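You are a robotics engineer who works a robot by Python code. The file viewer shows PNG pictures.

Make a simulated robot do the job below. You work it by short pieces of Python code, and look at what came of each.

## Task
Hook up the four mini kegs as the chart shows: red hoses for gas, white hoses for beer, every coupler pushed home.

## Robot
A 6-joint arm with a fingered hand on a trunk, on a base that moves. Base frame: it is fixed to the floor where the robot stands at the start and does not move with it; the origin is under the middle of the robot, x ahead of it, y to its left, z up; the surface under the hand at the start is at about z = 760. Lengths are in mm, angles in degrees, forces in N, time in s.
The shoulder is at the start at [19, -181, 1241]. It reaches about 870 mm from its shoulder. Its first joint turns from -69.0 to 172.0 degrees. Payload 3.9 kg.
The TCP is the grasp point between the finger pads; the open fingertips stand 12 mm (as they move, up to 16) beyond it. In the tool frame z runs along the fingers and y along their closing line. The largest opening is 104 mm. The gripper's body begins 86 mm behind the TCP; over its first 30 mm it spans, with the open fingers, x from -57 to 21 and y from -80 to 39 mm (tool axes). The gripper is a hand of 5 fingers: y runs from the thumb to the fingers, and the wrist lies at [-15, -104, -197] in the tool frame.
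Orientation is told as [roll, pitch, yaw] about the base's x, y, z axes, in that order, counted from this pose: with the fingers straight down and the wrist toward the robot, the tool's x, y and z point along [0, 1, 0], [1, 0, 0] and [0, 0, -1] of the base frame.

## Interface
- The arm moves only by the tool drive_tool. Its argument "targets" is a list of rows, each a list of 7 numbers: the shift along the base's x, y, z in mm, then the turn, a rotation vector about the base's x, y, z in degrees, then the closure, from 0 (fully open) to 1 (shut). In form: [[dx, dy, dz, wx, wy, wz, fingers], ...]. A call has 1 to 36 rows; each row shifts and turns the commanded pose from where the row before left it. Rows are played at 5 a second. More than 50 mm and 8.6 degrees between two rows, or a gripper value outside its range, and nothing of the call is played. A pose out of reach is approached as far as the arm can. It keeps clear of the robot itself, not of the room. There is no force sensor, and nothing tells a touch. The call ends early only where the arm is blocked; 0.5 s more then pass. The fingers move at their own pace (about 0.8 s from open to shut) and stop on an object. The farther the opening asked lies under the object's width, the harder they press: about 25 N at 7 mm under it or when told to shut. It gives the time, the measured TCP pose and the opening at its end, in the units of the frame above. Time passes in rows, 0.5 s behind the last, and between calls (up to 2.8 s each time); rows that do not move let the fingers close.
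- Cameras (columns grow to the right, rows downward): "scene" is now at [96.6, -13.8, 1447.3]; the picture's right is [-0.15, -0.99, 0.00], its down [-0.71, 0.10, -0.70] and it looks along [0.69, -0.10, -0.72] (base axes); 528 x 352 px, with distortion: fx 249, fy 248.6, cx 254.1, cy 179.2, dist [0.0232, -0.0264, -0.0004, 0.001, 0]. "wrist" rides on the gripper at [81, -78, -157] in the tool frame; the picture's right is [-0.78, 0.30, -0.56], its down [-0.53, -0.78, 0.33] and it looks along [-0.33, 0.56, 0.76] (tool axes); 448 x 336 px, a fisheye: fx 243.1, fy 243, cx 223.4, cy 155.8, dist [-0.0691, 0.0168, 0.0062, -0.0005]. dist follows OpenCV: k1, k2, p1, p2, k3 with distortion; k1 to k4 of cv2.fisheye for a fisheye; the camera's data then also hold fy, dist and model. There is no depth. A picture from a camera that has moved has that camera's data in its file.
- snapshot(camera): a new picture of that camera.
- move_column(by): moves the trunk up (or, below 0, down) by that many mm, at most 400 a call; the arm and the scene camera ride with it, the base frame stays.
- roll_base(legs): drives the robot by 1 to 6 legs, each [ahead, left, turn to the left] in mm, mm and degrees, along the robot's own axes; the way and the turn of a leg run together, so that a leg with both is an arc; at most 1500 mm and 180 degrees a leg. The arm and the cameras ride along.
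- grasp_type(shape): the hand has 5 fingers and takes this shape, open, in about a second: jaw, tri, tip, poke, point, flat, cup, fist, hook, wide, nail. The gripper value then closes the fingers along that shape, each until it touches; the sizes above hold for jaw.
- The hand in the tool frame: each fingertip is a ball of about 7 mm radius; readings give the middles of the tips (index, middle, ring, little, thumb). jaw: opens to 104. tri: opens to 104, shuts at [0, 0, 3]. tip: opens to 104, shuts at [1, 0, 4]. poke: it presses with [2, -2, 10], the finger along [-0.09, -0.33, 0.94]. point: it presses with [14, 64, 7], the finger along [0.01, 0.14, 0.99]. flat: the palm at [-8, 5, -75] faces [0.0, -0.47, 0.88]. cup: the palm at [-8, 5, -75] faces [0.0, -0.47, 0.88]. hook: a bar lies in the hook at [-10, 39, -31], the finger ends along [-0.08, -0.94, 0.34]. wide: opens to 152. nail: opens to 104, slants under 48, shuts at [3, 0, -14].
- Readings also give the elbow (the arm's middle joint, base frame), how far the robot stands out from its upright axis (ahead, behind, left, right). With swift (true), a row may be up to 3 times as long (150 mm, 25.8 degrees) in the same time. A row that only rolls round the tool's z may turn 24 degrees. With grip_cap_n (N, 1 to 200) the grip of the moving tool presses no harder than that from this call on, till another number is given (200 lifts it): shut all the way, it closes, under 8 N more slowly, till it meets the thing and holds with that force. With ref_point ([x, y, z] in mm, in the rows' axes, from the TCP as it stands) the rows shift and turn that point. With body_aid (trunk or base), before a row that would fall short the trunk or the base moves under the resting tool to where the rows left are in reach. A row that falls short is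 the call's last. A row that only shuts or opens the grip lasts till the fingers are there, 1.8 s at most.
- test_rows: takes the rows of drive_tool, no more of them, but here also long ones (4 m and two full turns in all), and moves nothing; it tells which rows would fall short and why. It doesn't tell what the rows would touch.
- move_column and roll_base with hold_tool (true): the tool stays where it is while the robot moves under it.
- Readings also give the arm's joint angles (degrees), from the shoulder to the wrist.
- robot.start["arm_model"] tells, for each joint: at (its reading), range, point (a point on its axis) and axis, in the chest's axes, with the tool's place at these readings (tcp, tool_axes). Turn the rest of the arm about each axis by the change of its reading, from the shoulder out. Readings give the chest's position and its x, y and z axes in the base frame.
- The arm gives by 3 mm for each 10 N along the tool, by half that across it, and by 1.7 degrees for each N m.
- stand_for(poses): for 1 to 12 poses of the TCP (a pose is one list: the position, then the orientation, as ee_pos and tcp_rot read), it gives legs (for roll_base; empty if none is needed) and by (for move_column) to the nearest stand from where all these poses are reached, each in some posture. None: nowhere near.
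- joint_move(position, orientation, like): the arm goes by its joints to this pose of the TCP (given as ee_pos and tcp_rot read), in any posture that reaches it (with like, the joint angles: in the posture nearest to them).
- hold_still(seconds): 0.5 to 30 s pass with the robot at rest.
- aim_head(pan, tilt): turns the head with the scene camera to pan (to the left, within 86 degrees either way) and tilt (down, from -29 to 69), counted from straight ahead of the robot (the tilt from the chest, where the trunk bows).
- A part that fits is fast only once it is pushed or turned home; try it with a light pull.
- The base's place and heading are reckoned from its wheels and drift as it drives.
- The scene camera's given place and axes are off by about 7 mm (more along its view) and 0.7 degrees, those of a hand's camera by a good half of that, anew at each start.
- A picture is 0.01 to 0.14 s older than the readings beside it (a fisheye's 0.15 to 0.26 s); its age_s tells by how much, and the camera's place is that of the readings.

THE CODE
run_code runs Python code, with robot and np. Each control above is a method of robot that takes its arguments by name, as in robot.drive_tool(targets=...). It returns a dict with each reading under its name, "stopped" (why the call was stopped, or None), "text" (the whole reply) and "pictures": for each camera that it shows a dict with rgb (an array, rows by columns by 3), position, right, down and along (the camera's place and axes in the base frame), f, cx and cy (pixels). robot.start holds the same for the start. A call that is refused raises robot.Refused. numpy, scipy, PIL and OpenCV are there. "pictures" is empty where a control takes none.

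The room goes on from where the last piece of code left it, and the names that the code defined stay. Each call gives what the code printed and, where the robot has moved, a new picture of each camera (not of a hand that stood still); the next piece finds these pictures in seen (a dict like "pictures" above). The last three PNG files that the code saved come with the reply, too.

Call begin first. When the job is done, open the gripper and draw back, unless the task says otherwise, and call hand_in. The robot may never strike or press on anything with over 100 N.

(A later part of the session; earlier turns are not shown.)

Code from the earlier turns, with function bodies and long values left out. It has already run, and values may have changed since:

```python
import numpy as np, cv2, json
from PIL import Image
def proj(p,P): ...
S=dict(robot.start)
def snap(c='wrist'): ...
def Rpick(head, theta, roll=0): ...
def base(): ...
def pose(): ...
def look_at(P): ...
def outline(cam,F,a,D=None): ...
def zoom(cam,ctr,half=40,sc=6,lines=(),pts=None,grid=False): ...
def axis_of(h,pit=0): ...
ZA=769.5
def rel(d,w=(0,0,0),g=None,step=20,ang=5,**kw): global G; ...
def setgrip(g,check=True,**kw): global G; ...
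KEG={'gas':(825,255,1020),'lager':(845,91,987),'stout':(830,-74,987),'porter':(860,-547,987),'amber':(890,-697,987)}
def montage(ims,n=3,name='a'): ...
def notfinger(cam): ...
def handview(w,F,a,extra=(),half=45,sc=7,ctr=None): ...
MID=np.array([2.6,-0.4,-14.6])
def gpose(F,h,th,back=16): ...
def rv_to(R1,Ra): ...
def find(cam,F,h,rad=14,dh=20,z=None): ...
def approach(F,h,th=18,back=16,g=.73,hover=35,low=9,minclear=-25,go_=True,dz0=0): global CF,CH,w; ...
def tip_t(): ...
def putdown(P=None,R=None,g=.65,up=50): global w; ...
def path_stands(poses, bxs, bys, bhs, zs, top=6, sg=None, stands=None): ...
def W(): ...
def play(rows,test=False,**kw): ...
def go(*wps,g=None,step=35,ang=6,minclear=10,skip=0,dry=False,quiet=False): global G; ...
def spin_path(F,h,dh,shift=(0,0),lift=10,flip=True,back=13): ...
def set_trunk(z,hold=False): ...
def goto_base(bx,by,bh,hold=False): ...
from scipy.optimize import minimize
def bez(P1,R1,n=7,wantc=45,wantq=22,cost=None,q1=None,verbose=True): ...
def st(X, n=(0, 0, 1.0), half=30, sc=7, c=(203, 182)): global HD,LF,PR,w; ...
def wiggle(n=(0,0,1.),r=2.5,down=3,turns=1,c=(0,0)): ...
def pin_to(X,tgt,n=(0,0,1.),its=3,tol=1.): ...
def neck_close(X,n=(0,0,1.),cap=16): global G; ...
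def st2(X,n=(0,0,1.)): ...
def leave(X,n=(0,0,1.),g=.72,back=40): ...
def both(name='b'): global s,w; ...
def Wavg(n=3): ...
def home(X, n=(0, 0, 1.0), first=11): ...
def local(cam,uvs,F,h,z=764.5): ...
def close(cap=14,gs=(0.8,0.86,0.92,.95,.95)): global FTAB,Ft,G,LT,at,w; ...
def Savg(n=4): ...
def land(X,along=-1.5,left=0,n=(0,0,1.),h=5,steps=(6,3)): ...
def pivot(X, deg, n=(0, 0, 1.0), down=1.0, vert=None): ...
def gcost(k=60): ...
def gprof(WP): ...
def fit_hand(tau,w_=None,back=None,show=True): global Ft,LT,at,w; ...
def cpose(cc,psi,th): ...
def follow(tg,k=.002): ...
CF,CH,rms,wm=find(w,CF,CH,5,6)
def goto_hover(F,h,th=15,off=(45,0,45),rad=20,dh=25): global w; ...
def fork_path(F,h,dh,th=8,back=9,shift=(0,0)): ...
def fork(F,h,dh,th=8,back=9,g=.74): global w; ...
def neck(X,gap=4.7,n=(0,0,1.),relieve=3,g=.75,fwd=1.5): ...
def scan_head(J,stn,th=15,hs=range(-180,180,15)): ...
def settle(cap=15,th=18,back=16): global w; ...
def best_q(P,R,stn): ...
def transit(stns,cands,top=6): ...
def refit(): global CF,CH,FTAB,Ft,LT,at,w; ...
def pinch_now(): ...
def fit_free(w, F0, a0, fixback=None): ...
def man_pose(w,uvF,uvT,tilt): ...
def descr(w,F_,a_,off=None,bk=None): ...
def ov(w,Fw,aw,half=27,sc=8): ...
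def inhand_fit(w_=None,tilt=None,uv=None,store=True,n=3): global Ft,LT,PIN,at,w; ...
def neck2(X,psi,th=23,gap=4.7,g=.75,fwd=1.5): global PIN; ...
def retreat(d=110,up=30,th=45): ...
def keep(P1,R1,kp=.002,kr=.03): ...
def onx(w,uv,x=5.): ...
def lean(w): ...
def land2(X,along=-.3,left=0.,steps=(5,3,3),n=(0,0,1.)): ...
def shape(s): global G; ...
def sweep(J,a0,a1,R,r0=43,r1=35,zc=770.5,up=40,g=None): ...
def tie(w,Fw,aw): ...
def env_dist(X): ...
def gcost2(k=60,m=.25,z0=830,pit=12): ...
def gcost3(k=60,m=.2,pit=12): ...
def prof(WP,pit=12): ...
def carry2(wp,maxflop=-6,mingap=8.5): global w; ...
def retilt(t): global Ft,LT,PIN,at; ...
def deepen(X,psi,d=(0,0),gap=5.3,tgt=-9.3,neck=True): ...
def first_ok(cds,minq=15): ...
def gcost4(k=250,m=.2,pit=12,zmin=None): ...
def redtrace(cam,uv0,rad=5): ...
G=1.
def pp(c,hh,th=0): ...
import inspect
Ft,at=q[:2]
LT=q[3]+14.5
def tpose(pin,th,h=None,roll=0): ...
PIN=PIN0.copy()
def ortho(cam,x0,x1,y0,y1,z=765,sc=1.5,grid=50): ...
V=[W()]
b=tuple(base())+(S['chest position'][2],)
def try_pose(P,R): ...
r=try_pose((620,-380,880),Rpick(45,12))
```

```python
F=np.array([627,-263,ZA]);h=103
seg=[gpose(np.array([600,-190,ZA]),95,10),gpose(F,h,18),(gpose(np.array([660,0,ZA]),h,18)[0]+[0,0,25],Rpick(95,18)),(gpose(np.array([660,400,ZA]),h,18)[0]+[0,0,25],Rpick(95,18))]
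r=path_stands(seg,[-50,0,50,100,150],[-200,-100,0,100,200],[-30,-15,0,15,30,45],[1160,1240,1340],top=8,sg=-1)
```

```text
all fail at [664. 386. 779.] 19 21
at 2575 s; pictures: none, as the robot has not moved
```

```python
seg=seg[:3]+[(gpose(np.array([660,100,ZA]),h,18)[0]+[0,0,25],Rpick(95,18))]
r=path_stands([gpose(np.array([560,-190,ZA]),95,10)]+seg,[-50,0,50,100,150],[-300,-200,-100,0,100],[-15,0,15,30,45,60],[1240,1340],top=8,sg=-1)
```

```text
(34, (-50, 0, 30, 1240), [-7, 43, 0, 92, 31, -46, 35], [38, 6, 0, 54, 6, -50, 27])
(30, (0, 0, 30, 1240), [-19, 46, 0, 101, 25, -43, 46], [28, 4, 0, 71, 3, -56, 30])
(29, (0, -200, 45, 1240), [-13, 28, 0, 106, 3, -59, 58], [39, 1, 0, 49, -14, -48, 51])
(29, (50, 0, 30, 1340), [-18, 30, 0, 88, 18, -33, 35], [21, 1, 0, 58, -1, -39, 32])
(27, (50, -300, 60, 1240), [-21, 25, 0, 113, -9, -66, 75], [35, 6, 0, 55, -19, -53, 66])
(25, (50, 100, 15, 1240), [-10, 42, 0, 99, 39, -47, 20], [24, -3, 0, 79, 6, -61, 15])
(25, (50, -200, 45, 1240), [-19, 23, 0, 113, -3, -60, 59], [31, -3, 0, 63, -18, -54, 52])
(24, (100, -300, 60, 1240), [-24, 15, 0, 118, -17, -67, 71], [29, 1, 0, 65, -23, -58, 67])
at 2575 s; pictures: none, as the robot has not moved
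```

```python
goto_base(-30,0,30);set_trunk(1250);print(pose()[0])
R=Rpick(95,12);P=np.array([625,-290,850.]);r=try_pose(P,R);print(r)
go(*bez(P,R,n=4,q1=r[1],cost=keep(P,R),verbose=False),quiet=True);w=W()
look_at([680,-200,770])
montage([ortho(w,480,850,-500,0,sc=2.5)],1)
```

```text
base [-28.5, -0.3, 29.8] None []
trunk 1248.3 None []
[ 508.8 -194.1  905.3]
(np.float64(18.086435944345308), array([-13.35599941,  67.90396006,   0.        ,  89.78727084,
        58.47215115, -36.88674657,  34.2776897 ]))
bez clear 91.0 qual 18.0
at 2585 s; pictures: scene, wrist, a.png
```

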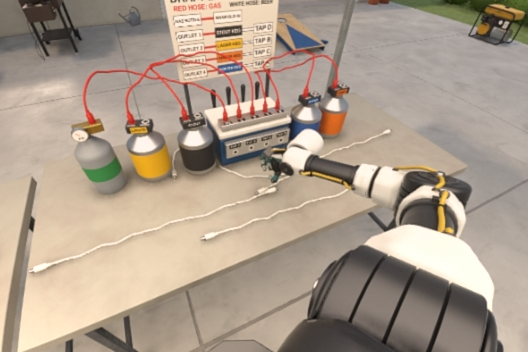

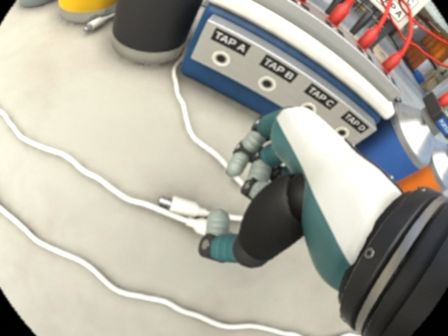

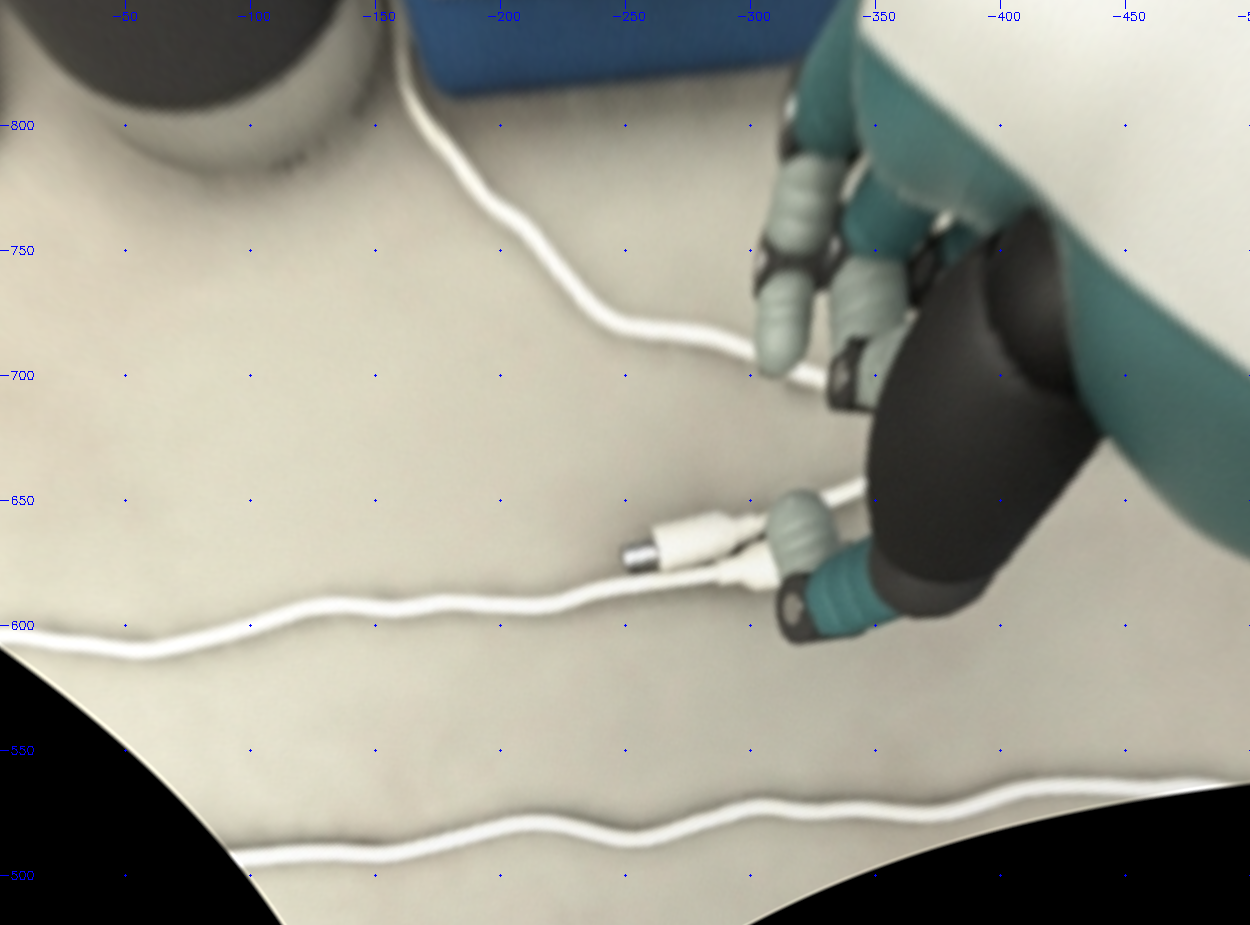

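```python
setgrip(.72);R=Rpick(95,12)
M=np.array([608,-212,769.]);go((M+[0,0,25]-R@MID,R),minclear=-10,quiet=True,step=25)
w=W();im0=ortho(w,540,700,-360,-140,sc=3)
rel(M-w['R']@MID-w['P'],step=8);w=W();print(w['P']+w['R']@MID,S['fingertips'][0],S['fingertips'][4])
rel([-55,-5,0],step=8);rel([6,0,0]);rel([0,0,45],step=15)
w=W();montage([im0,ortho(w,540,700,-360,-140,sc=3)],2)
```

```text
[ 607.65555185 -211.3652296   769.22575396] [2.1, 21.7, -14.8] [2.2, -23.1, -15.0]
at 2595 s; pictures: scene, wrist, a.png
```

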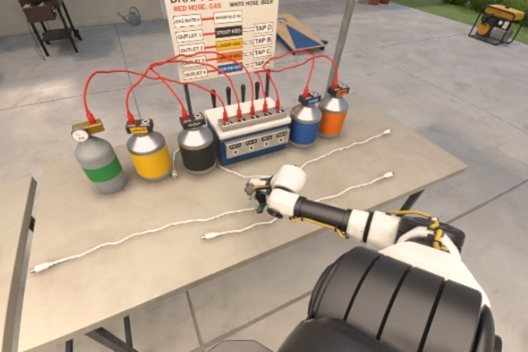

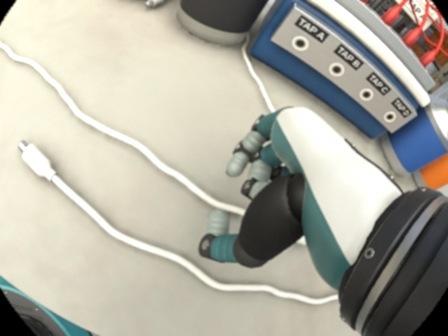

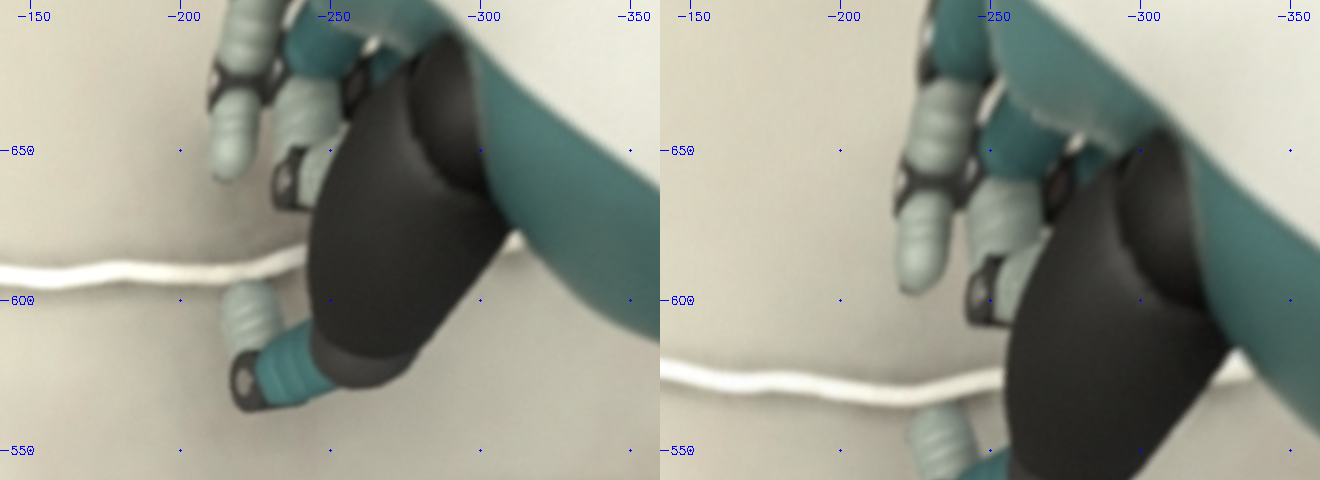

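```python
F=np.array([629,-263,ZA]);h=103
Pg,Rg=gpose(F,h,18,16);go((Pg+[0,0,35],Rg),minclear=-10,quiet=True,step=25)
ims,ok=approach(F,h,18,16,g=.74,hover=30,dz0=.7);print(ok)
montage(ims,3)
```

```text
go 1 {'ok': True, 'margin': 69, 'clear': (29, 'table', 2), 'dq': 2, 'q': [4, 54, 0, 71, 74, -44, -2]}
  fit [ 629.2 -261.7  769.5] 104.6 0.19 0.73 [ 631.4 -275.2  783.4]
  fit [ 628.7 -257.4  769.5] 104.4 0.38 0.47 [ 633.6 -275.3  764.6]
  down [ 625.7 -252.8  769.5] 108.0 0.61 rest [-2.5  5.5 -1.3] [ 0.3 -0.3  3.9]
False
at 2602 s; pictures: scene, wrist, a.png
```

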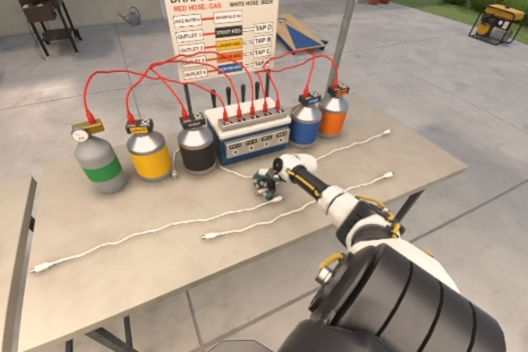

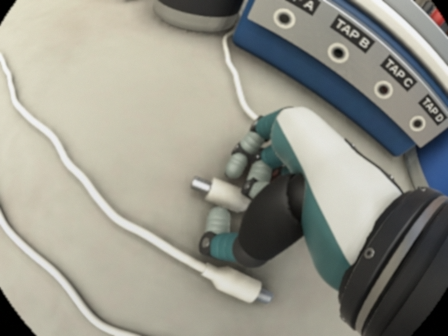

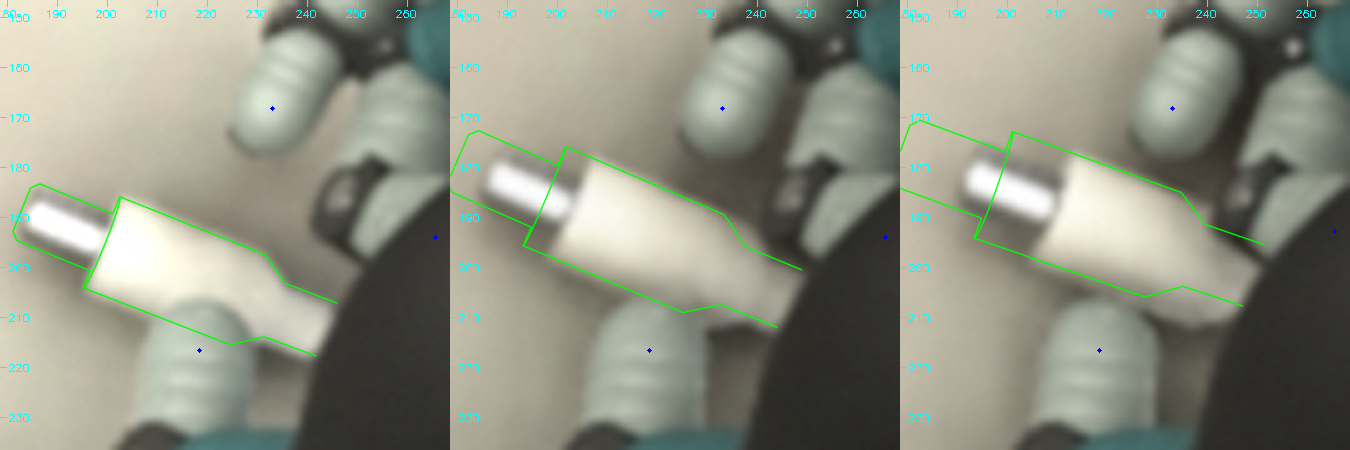

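```python
def rect(cam,F,h,s,t,z=None):
    Sg,Tg=np.meshgrid(s,t);uv=proj(cam,np.r_[F[:2],ZA if z is None else z]+Sg.reshape(-1,1)*axis_of(h)+Tg.reshape(-1,1)*axis_of(h+90)).astype(np.float32)
    g=cam['rgb'].astype(np.float32).mean(2)
    return cv2.remap(g,uv[:,0].reshape(Sg.shape),uv[:,1].reshape(Sg.shape),cv2.INTER_CUBIC),notfinger(cam)(uv).reshape(Sg.shape)>0
def tmatch(ref,cam,F,h):
    s=np.arange(-16,20,.5);t=np.arange(-11,11.1,.5);T,m0=rect(*ref,s,t)
    def f(x):
        I,m=rect(cam,np.r_[x[:2],ZA],x[2],s,t);m=m&m0;a=T[m]-T[m].mean();b=I[m]-I[m].mean()
        return -(a@b)/np.sqrt((a@a)*(b@b))
    best=min([np.r_[F[:2]+axis_of(h)[:2]*i+axis_of(h+90)[:2]*j,h+k] for i in (-4,-2,0,2,4) for j in (-4,-2,0,2,4) for k in (-6,0,6)],key=f)
    o=minimize(f,best,method='Nelder-Mead',options=dict(initial_simplex=best+np.r_[np.zeros((1,3)),np.diag([.8,.8,2.5])],xatol=.05,fatol=1e-4))
    return np.r_[o.x[:2],ZA],o.x[2],-o.fun
def approach_w(F,h,th=18,back=16,g=.74,hover=30,dz0=.7,minclear=-25,rad=14,dh=20):
    global w,CF,CH,REF
    setgrip(g);Pg,Rg=gpose(F,h,th,back);go((Pg+[0,0,hover]-axis_of(h)*6,Rg),minclear=minclear,step=25,quiet=True)
    w=W();F,h,rms,wm=find(w,F,h,rad,dh);print('  fit',F.round(1),round(h,1),round(rms,2),round(wm,2))
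    ims=[handview(w,F,axis_of(h),sc=5)];CF,CH=F,h;REF=(w,F,h)
    if rms>.33 or wm<.55: print('poor fit');return ims,False
    for dz in (9,0):
        Pg,Rg=gpose(F,h,th,back);rel(Pg-w['P']+[0,0,dz+dz0],rv_to(Rg,w['R']),step=8)
        w=W();F2,h2,sc=tmatch(REF,w,F,h);print('  match',F2.round(1),round(h2,1),round(sc,2))
        ims.append(handview(w,F2,axis_of(h2),sc=5))
        if sc>.7: F=(F+F2)/2 if np.linalg.norm(F-F2)<1.5 else F2
    CF,CH=F,h;Pg,Rg=gpose(F,h,th,back);rest=Pg-w['P']+[0,0,dz0];print('  rest',rest.round(1))
    if np.abs(rest).max()>1.2: rel(rest,step=4);w=W();rest=Pg-w['P']+[0,0,dz0];print('  rest',rest.round(1))
    return ims,bool(np.abs(rest).max()<2.2)
def close_w(cap=15,gs=(0.8,0.86,0.92,.95,.95)):
    global G,w,Ft,at,FTAB,LT,CF,CH,WT
    play([[0,0,0,0,0,0,g] for g in gs if g>G],grip_cap_n=cap);G=.95
    w=Wavg(2);F,h,sc=tmatch(REF,w,CF,CH);CF,CH=F,h;WT=w
    Ft=w['R'].T@(F-w['P']);at=w['R'].T@axis_of(h);FTAB=(Ft.copy(),at.copy());LT=np.linalg.norm(tip_t()-PIN)
    print('  closed',Ft.round(1),'yaw %.1f pitch %.1f'%(np.degrees(np.arctan2(at[1],at[0])),np.degrees(np.arcsin(at[2]))),round(sc,2),'L',round(LT,1),[S['fingertips'][j] for j in (0,4)],S['finger_gap'])
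    return handview(w,F,axis_of(h),sc=5)
rel([0,0,25],step=10)
ims,ok=approach_w(np.array([629.2,-261.7,ZA]),104.6,th=22);print(ok)
if ok: ims.append(close_w(17))
montage(ims,4)
```

```text
fit [ 627.8 -261.5  769.5] 108.7 0.31 0.72
  match [ 627.9 -260.8  769.5] 109.4 0.99
  match [ 628.2 -261.7  769.5] 107.2 0.98
  rest [-0.5  0.7 -0.5]
True
  closed [18.6  0.  -7.6] yaw -2.7 pitch 21.9 0.99 L 31.5 [[3.3, 12.0, -14.2], [2.6, -14.2, -15.7]] 11.7
at 2610 s; pictures: scene, wrist, a.png
```

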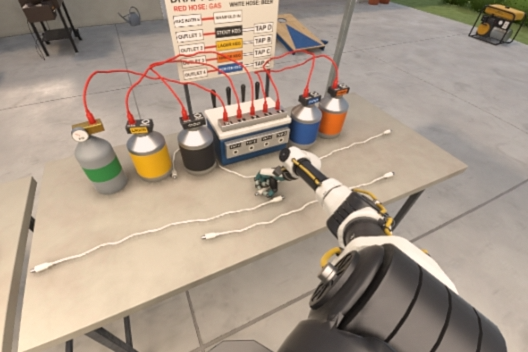

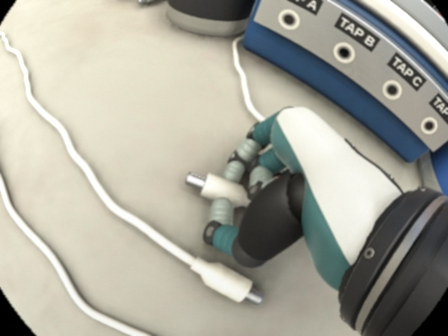

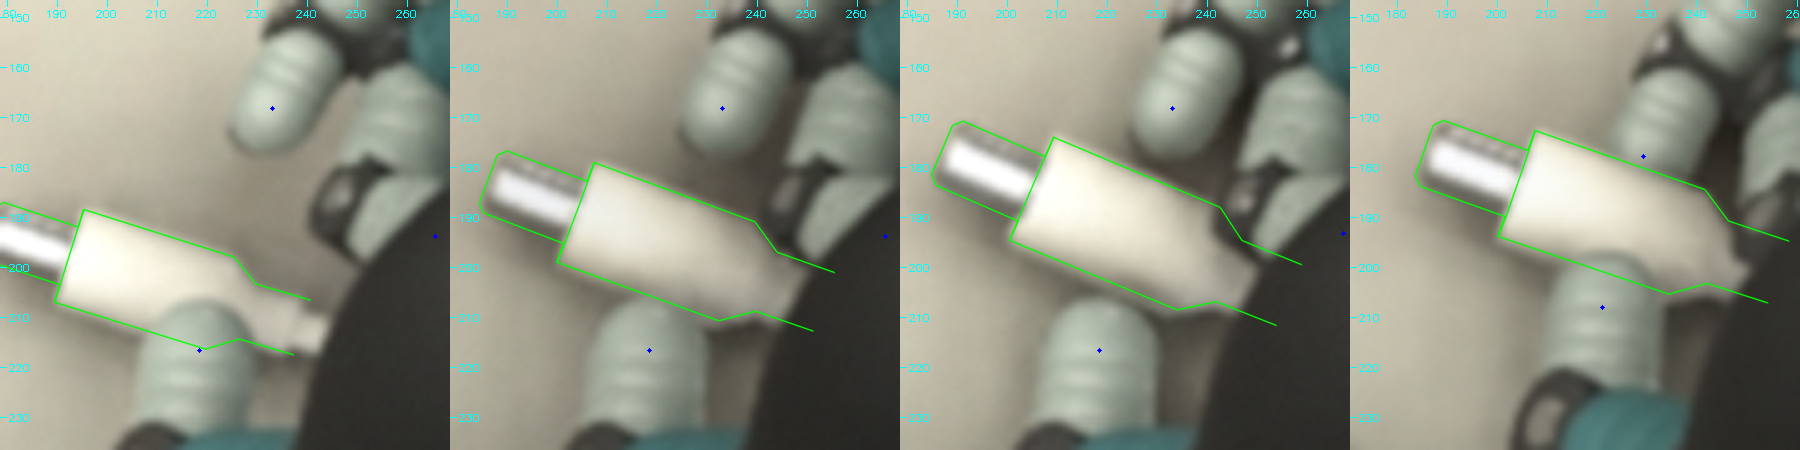

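```python
ims=[];CAL=[WT]
def ihw(w,**k):
    Fw=w['P']+w['R']@FTAB[0];aw=w['R']@FTAB[1]
    return zoom(w,(207,183),30,7,outline(w,Fw,aw),None,True)
ims.append(ihw(WT))
for dz in (24,24,25):
    rel([0,10,dz],step=12);w=Wavg(3);CAL.append(w);ims.append(ihw(w));print(S['finger_gap'],[S['fingertips'][j] for j in (0,4)])
montage(ims,4)
s=snap('scene');Image.fromarray(zoom(s,(275,180),45,9)).save('b.png')
```

```text
11.6 [[3.3, 12.0, -14.2], [2.6, -14.2, -15.7]]
11.6 [[3.3, 12.0, -14.2], [2.6, -14.2, -15.7]]
11.0 [[3.3, 12.0, -14.2], [4.2, -14.0, -16.0]]
at 2616 s; pictures: scene, wrist, a.png, b.png
```

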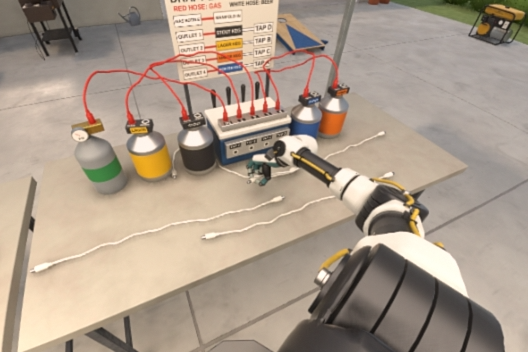

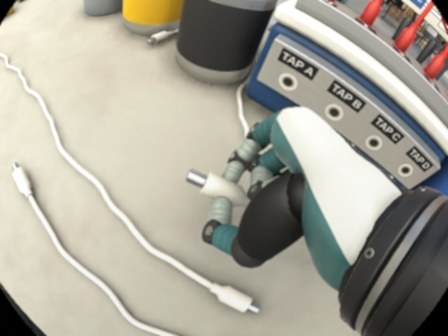

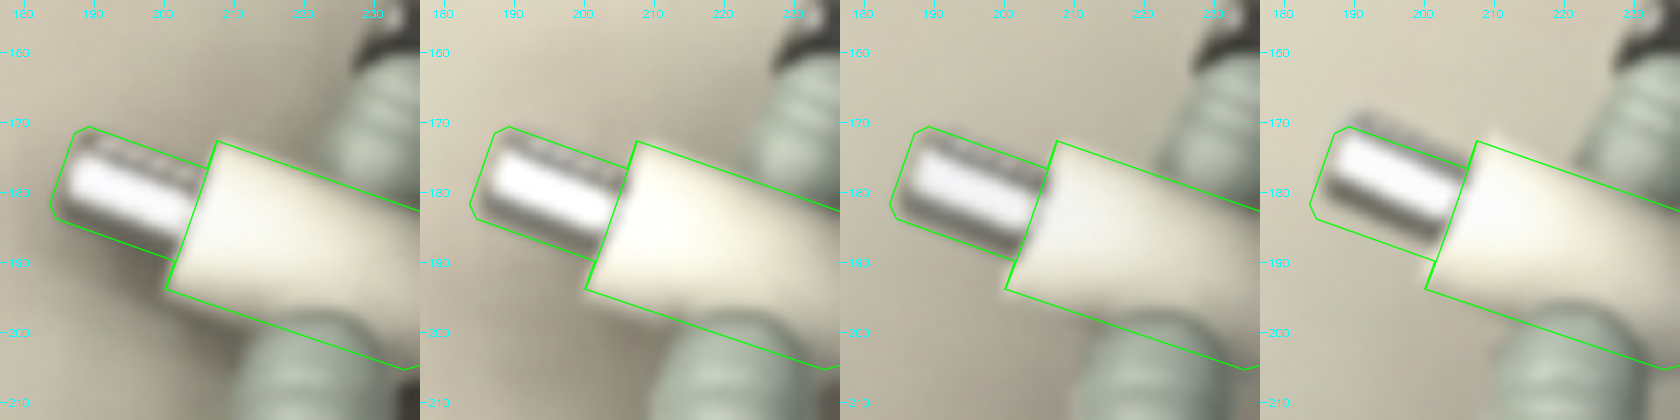

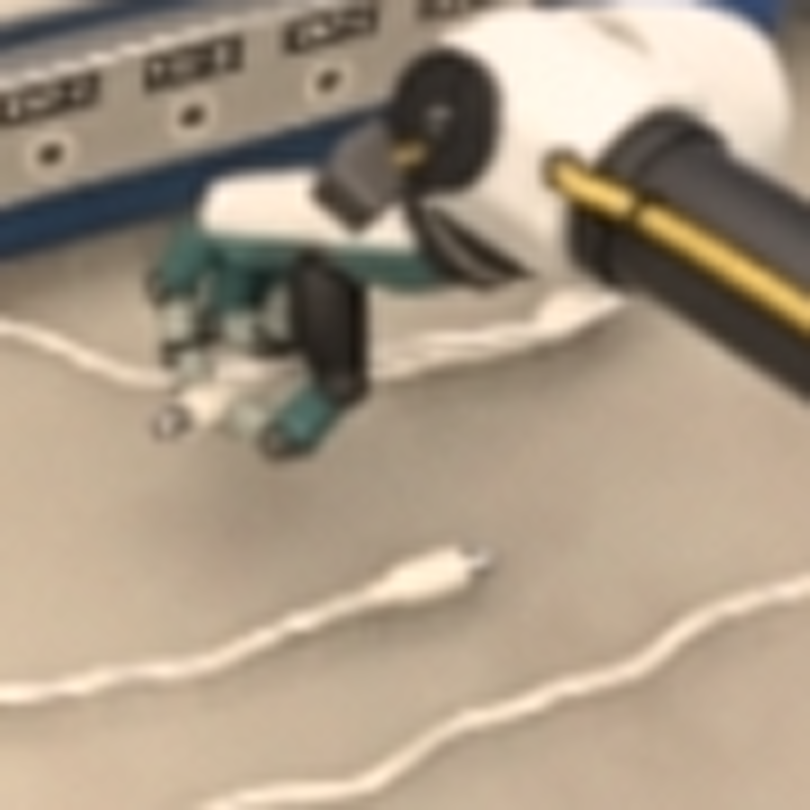

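```python
print(KEG)
R=Rpick(97,22);z=ZA+28
wp=[(np.array([642,-150,z])-R@MID,R),(np.array([652,0,z])-R@MID,R),(np.array([648,120,z])-R@MID,R)]
go(*wp,dry=True)
go(*wp,step=16,minclear=0,quiet=True);w=W();print(S['finger_gap'])
look_at([650,-100,770])
```

```text
{'gas': (825, 255, 1020), 'lager': (845, 91, 987), 'stout': (830, -74, 987), 'porter': (876, -536, 987), 'amber': (906, -688, 987)}
go 13 {'ok': True, 'margin': 26, 'clear': (28, 'table', 2), 'dq': 10, 'q': [33, 3, 0, 60, 6, -50, 28]}
    every row is in reach
10.9
at 2623 s; pictures: scene, wrist
```

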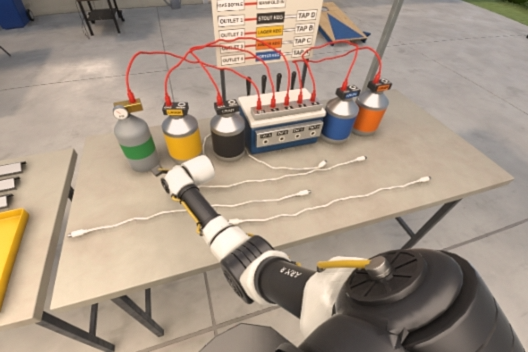

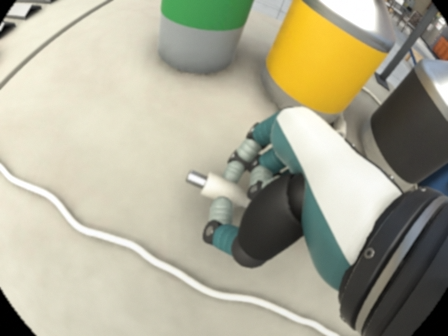

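```python
x,y,h=base();goto_base(x-28,y+290,h);w=W();print(w['P']+w['R']@MID,S['finger_gap'])
look_at([650,-100,770]);s=snap('scene')
montage([ortho(s,380,900,-900,560,sc=1.25)],1)
```

```text
base [-57.0, 281.0, 29.8] None []
[622.16793781 403.13311972 797.57951361] 11.1
at 2629 s; pictures: scene, wrist, a.png
```

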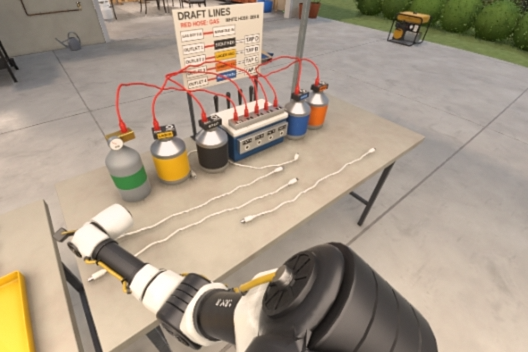

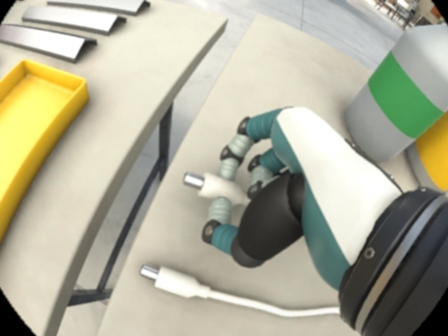

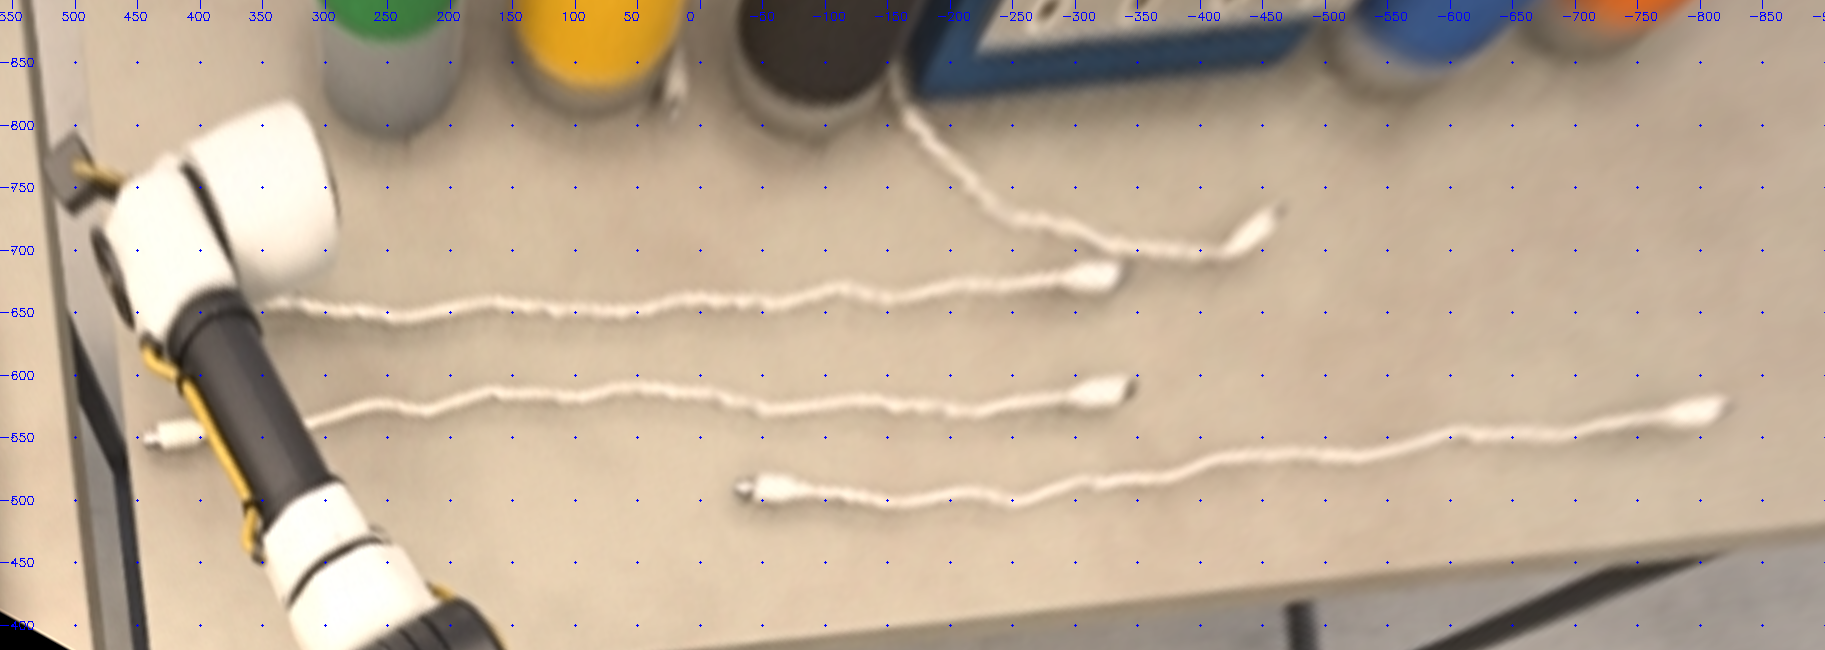

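```python
rel([-2,14,-10],step=8);F2=putdown(up=70);print(F2)
```

```text
[619.4636629  435.43757138 770.92610733]
at 2635 s; pictures: scene, wrist
```

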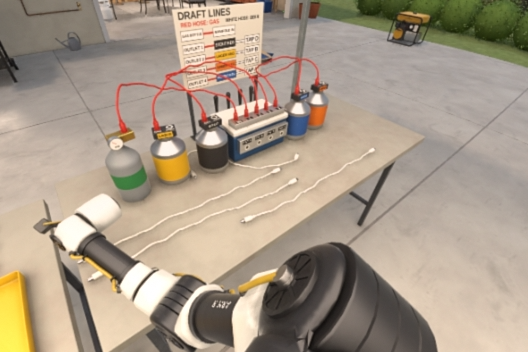

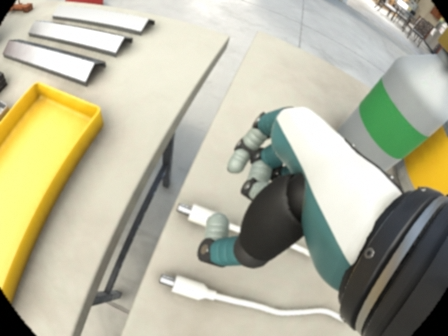

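```python
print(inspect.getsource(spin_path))
R=Rpick(95,12);P=np.array([500,130,900.]);r=try_pose(P,R);print(r)
go(*bez(P,R,n=4,q1=r[1],cost=keep(P,R),verbose=False),quiet=True)
def fpose(M,h,th=6):
    R=Rpick(h+180,th);return np.array(M,float)-R@MID,R
seg=[fpose([715,-445,ZA],-55),fpose([620,-560,ZA+25],-110),fpose([615,-700,ZA+25],-90)]
r=path_stands(seg,[0,50,100,150],[-700,-600,-500,-400,-300],[-15,0,15,30,45,60],[1240,1340],top=8,sg=-1)
```

```text
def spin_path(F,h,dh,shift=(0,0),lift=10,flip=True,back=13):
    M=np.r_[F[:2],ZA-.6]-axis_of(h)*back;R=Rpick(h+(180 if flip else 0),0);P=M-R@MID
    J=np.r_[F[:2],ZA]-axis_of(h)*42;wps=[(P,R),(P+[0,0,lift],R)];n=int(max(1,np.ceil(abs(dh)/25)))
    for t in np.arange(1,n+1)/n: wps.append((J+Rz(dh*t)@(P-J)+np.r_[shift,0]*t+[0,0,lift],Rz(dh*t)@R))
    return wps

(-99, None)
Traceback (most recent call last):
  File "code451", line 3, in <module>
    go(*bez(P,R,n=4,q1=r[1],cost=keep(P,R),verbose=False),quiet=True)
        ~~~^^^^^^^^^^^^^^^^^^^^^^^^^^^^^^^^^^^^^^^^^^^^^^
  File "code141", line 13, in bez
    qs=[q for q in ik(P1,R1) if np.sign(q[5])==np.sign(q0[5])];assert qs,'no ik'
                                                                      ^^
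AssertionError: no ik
at 2635 s; pictures: none, as the robot has not moved
```

```python
R=Rpick(70,12);P=np.array([550,130,900.]);r=try_pose(P,R);print(r)
go(*bez(P,R,n=4,q1=r[1],cost=keep(P,R),verbose=False),quiet=True)
def fpose(M,h,th=0):
    R=Rpick(h+180,th);return np.array(M,float)-R@MID,R
seg=[fpose([715,-445,ZA],-55),fpose([620,-560,ZA+25],-110),fpose([615,-650,ZA+25],-90)]
r=path_stands(seg,[-50,0,50,100,150],[-900,-800,-700,-600,-500,-400,-300],[-15,0,15,30,45,60],[1240,1340],top=8,sg=-1)
```

```text
(np.float64(35.57183517662804), array([  1.78308269,  38.3429399 ,   0.        , 113.42816482,
        12.17836993, -81.82028933,  66.27547489]))
bez clear 79.0 qual 30.0
(41, (100, -400, 30, 1340), [16, 15, 0, 63, 25, -44, -17], [-22, 34, 0, 92, 5, -41, 48])
(40, (150, -400, 30, 1340), [6, 13, 0, 76, 20, -47, -11], [-31, 34, 0, 99, -1, -40, 56])
(39, (150, -300, 15, 1340), [16, 11, 0, 66, 30, -50, -33], [-15, 34, 0, 89, 20, -39, 23])
(39, (50, -300, 15, 1240), [35, 13, 0, 59, 30, -60, -31], [2, 40, 0, 91, 28, -55, 19])
(39, (100, -500, 45, 1340), [9, 18, 0, 69, 15, -42, 5], [-32, 34, 0, 98, -8, -47, 73])
(38, (100, -300, 15, 1240), [23, 14, 0, 77, 29, -65, -26], [-12, 46, 0, 101, 27, -51, 30])
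(36, (0, -400, 30, 1240), [34, 20, 0, 56, 28, -55, -20], [-9, 47, 0, 95, 22, -53, 44])
(35, (50, -600, 60, 1340), [14, 25, 0, 55, 15, -37, 17], [-32, 38, 0, 95, -7, -52, 88])
at 2638 s; pictures: scene, wrist
```

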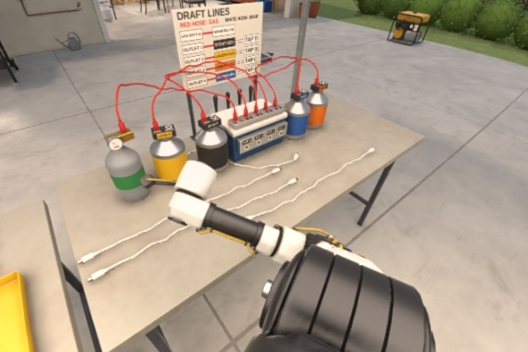

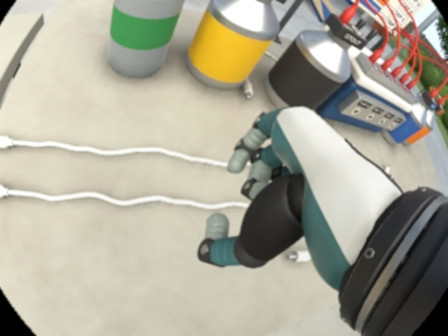

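```python
set_trunk(1300);goto_base(60,-400,30);print(pose()[0])
P,R=fpose([700,-490,ZA+60],-65);r=try_pose(P,R);print(r)
go(*bez(P,R,n=4,q1=r[1],cost=keep(P,R),verbose=False),quiet=True);w=W();look_at([700,-400,770])
montage([ortho(w,560,850,-560,-150,z=768,sc=3)],1)
```

```text
trunk 1300.2 None []
base [60.0, -392.5, 29.4] None []
[ 667.3 -547.2  951.5]
(np.float64(51.47952392888661), array([ 13.04261997,  23.47952393,   0.        ,  81.99730319,
        22.18531189, -57.9890615 ,   1.41771872]))
bez clear 59.0 qual 36.0
at 2651 s; pictures: scene, wrist, a.png
```

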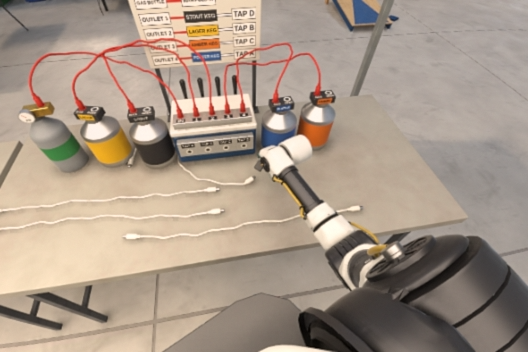

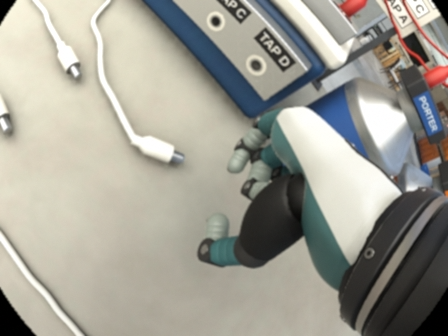

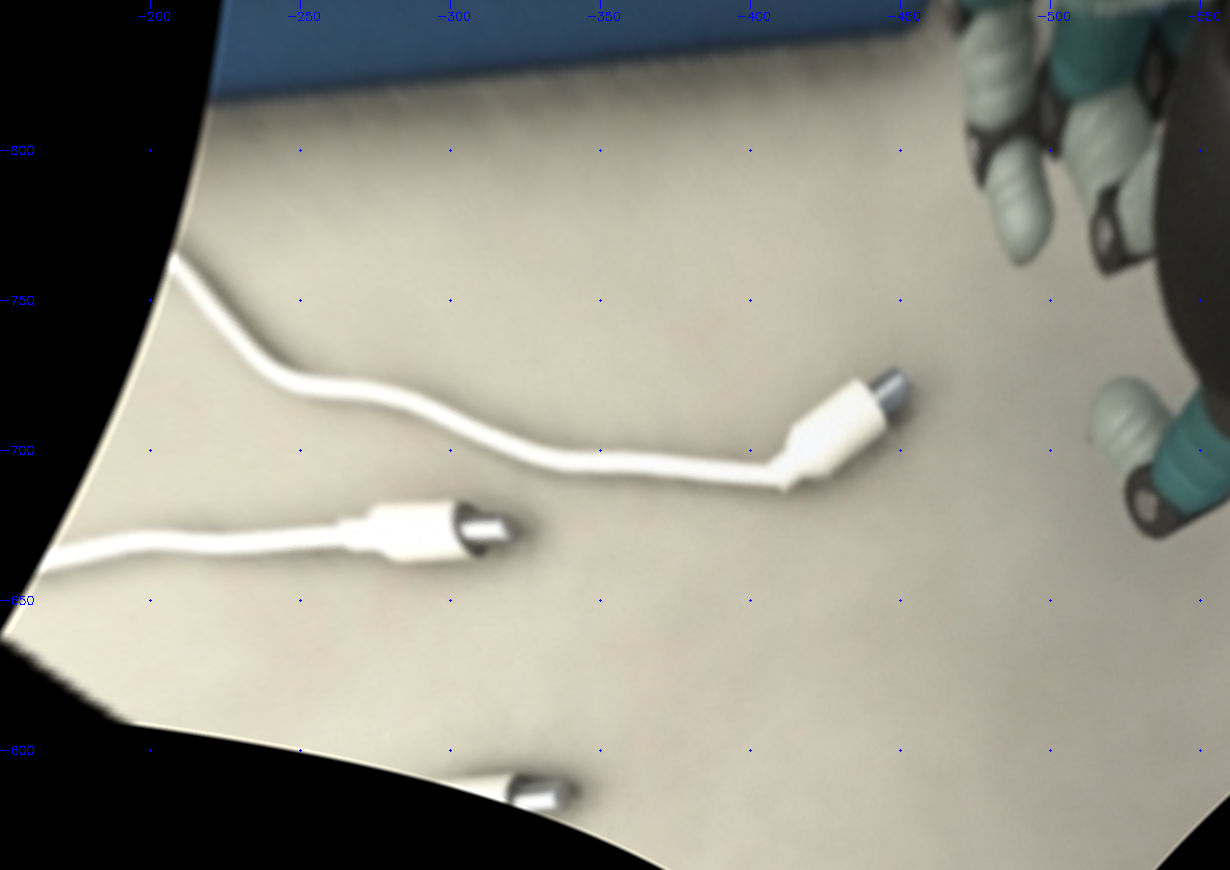

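```python
F,h,rms,wm=find(w,np.array([715,-441,ZA]),-53,8,12);print(F,h,rms,wm)
if np.linalg.norm(F[:2]-[715,-441])>3.5: F=np.array([715,-441,ZA]);h=-53
M=np.r_[F[:2],ZA-.2]-axis_of(h)*13;P,R=fpose(M,h,0)
setgrip(.72);go((P+[0,0,25],R),minclear=-5,quiet=True)
w=W();ims=[handview(w,F,axis_of(h),sc=5)];rel(P-w['P'],rv_to(R,w['R']),step=8)
w=W();ims.append(handview(w,F,axis_of(h),sc=5));print(P-w['P'])
play([[0,0,0,0,0,0,g] for g in (0.8,0.86,0.92,.95,.95)],grip_cap_n=13);G=.95
w=W();ims.append(handview(w,F,axis_of(h),sc=5));print(S['finger_gap']);montage(ims,3)
```

```text
[ 714.35111849 -440.18136712  769.5       ] -53.00997639783052 0.2031860193936396 0.8123444767885036
[ 0.44379187  0.68456474 -0.53870715]
11.9
at 2659 s; pictures: scene, wrist, a.png
```

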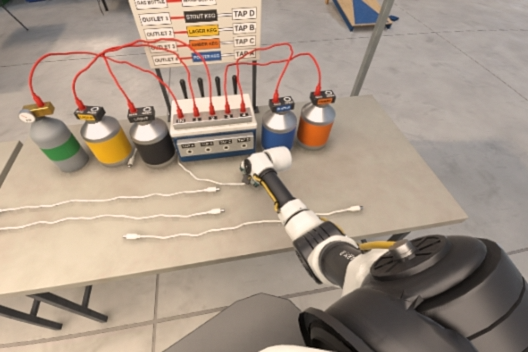

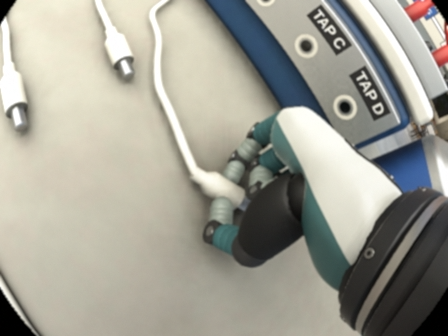

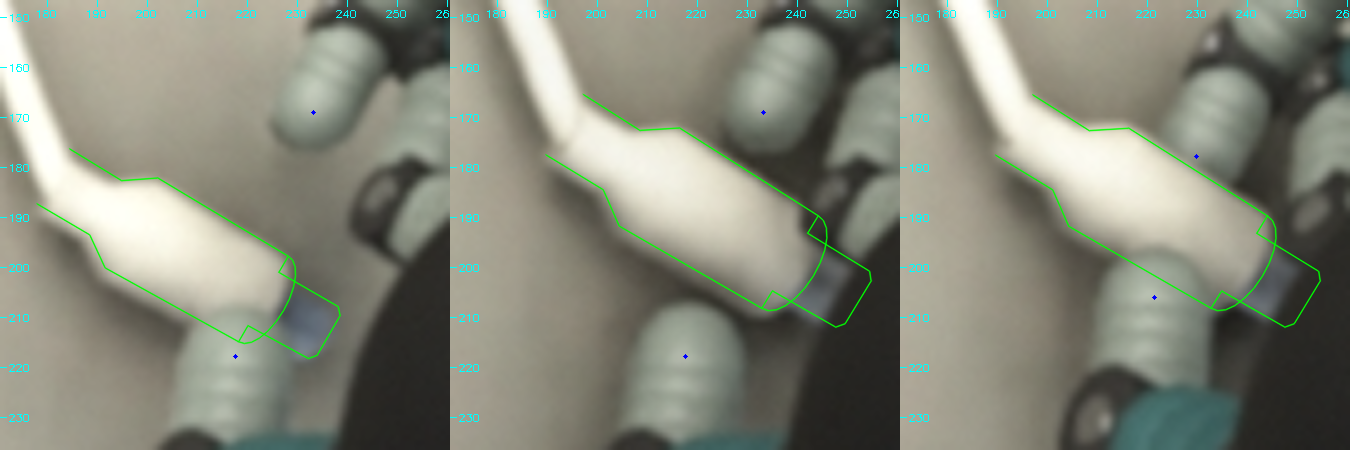

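```python
ims=[]
for M,hh in [((690,-455,ZA+15),-85),((655,-515,ZA+20),-110),((630,-580,ZA+20),-105),((620,-650,ZA+20),-95)]:
    go(fpose(M,hh),step=14,ang=5,minclear=-8,quiet=True);w=W();print(S['finger_gap'])
    ims.append(zoom(snap('scene'),(180,165),65,6))
    if S['finger_gap']<9: break
montage(ims,2)
```

```text
11.9
11.7
12.3
12.3
at 2668 s; pictures: scene, wrist, a.png
```

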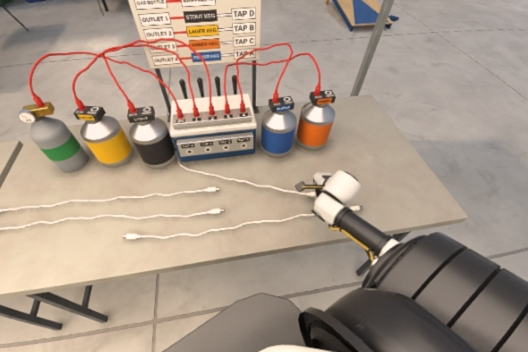

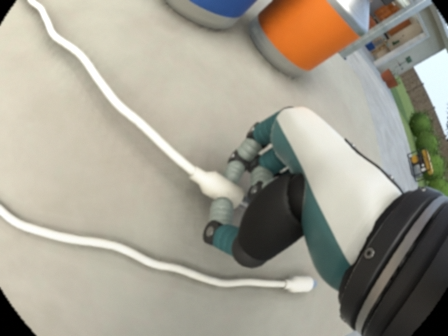

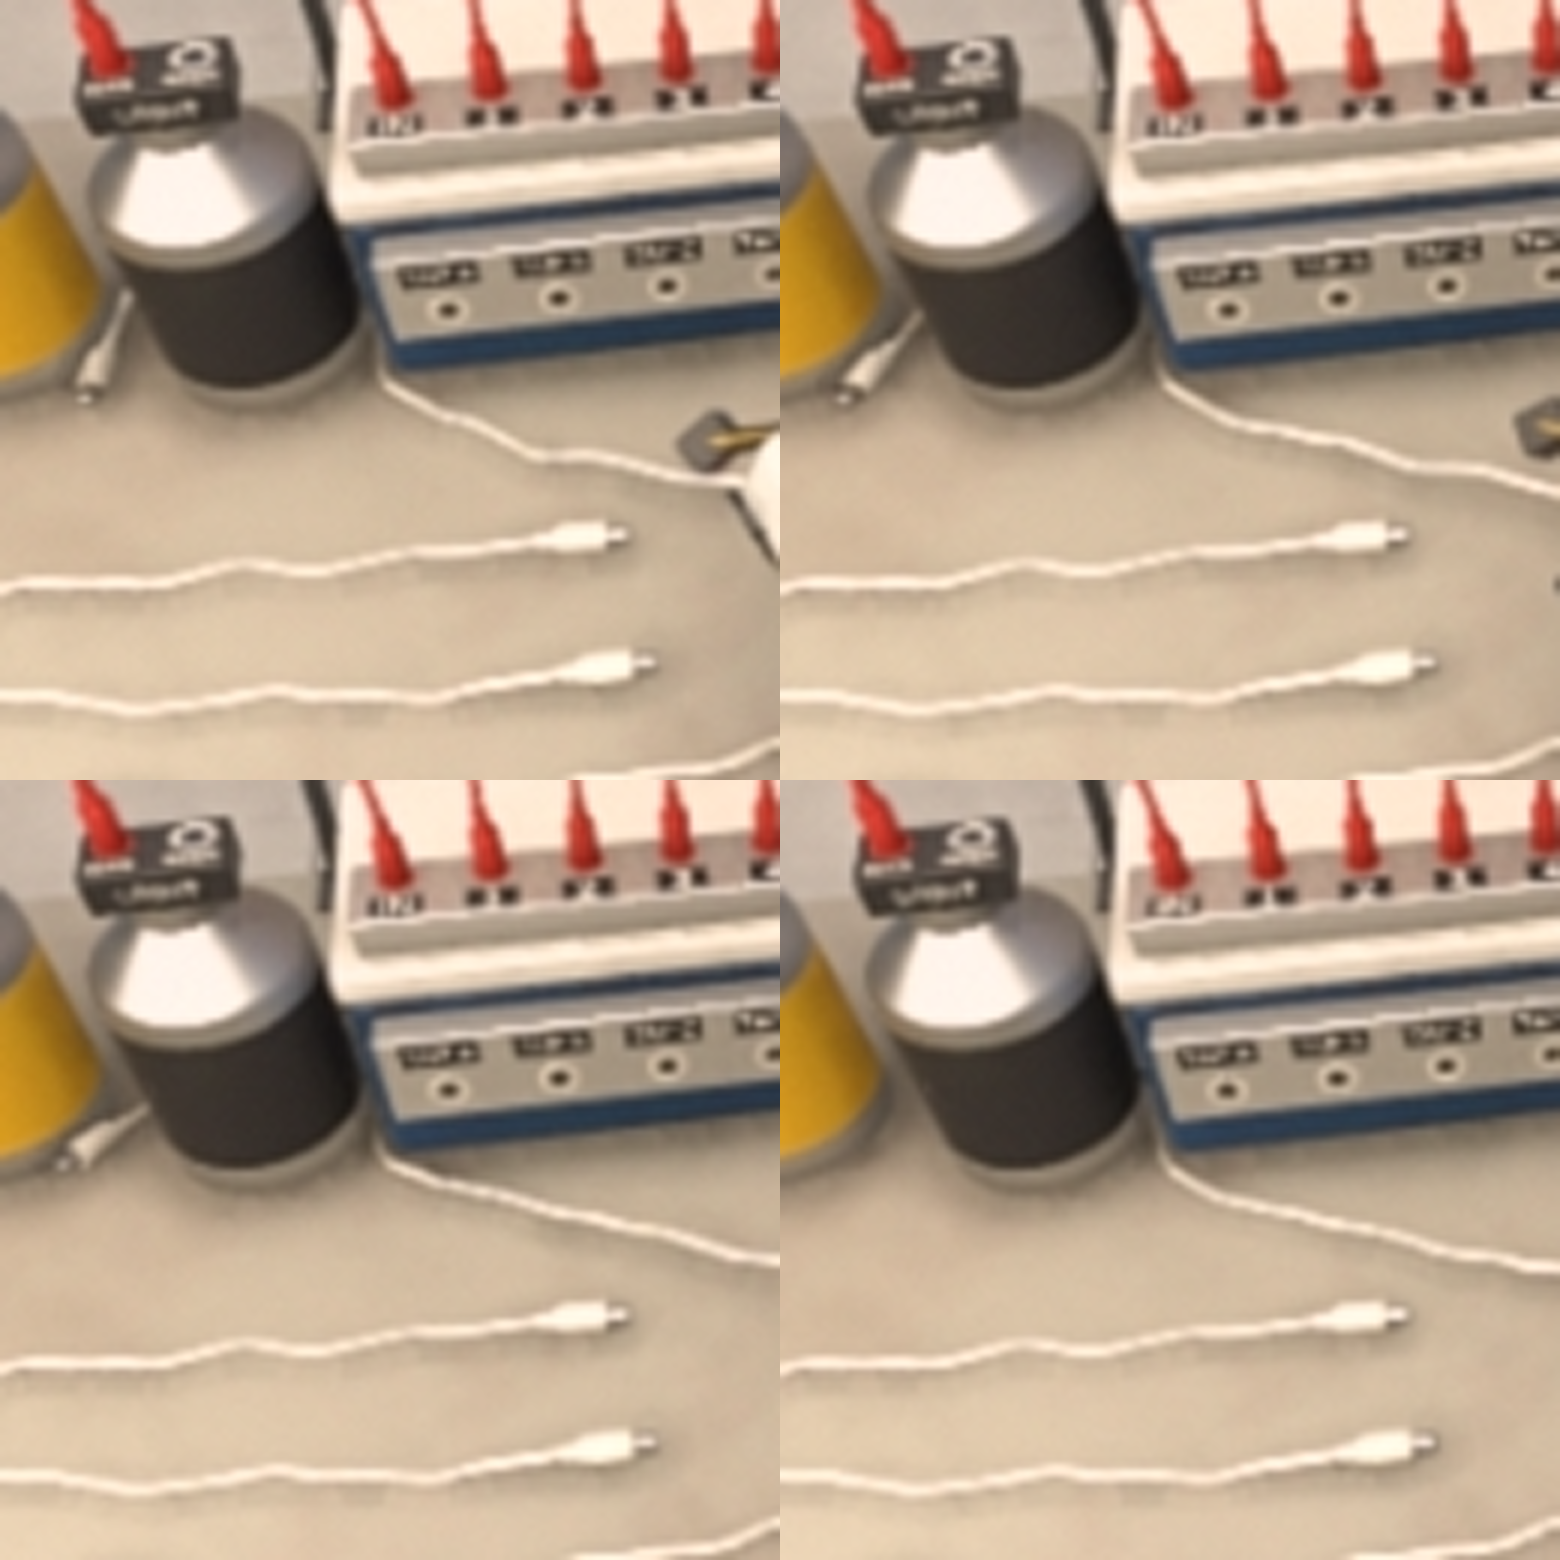

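```python
goto_base(85,-660,29.4,hold=True);look_at([720,-400,770]);ims=[]
for M,hh in [((625,-710,ZA+20),-92),((630,-760,ZA+20),-90),((632,-810,ZA+20),-92),((628,-860,ZA+20),-98)]:
    go(fpose(M,hh),step=10,ang=5,minclear=-8,quiet=True);w=W();print(S['finger_gap'],(w['P']+w['R']@MID).round(1))
    s=snap('scene');ims.append(zoom(s,proj(s,np.array([800,-200,790.]))[0],55,6))
    if S['finger_gap']<10.3: break
montage(ims,2)
```

```text
base [85.2, -629.7, 29.6] None ['cut short: leg 1']
12.3 [ 624.1 -711.4  791.5]
12.3 [ 631.  -758.9  787.9]
11.7 [ 632.5 -808.   788.4]
5.2 [ 627.2 -861.3  790. ]
at 2687 s; pictures: scene, wrist, a.png
```

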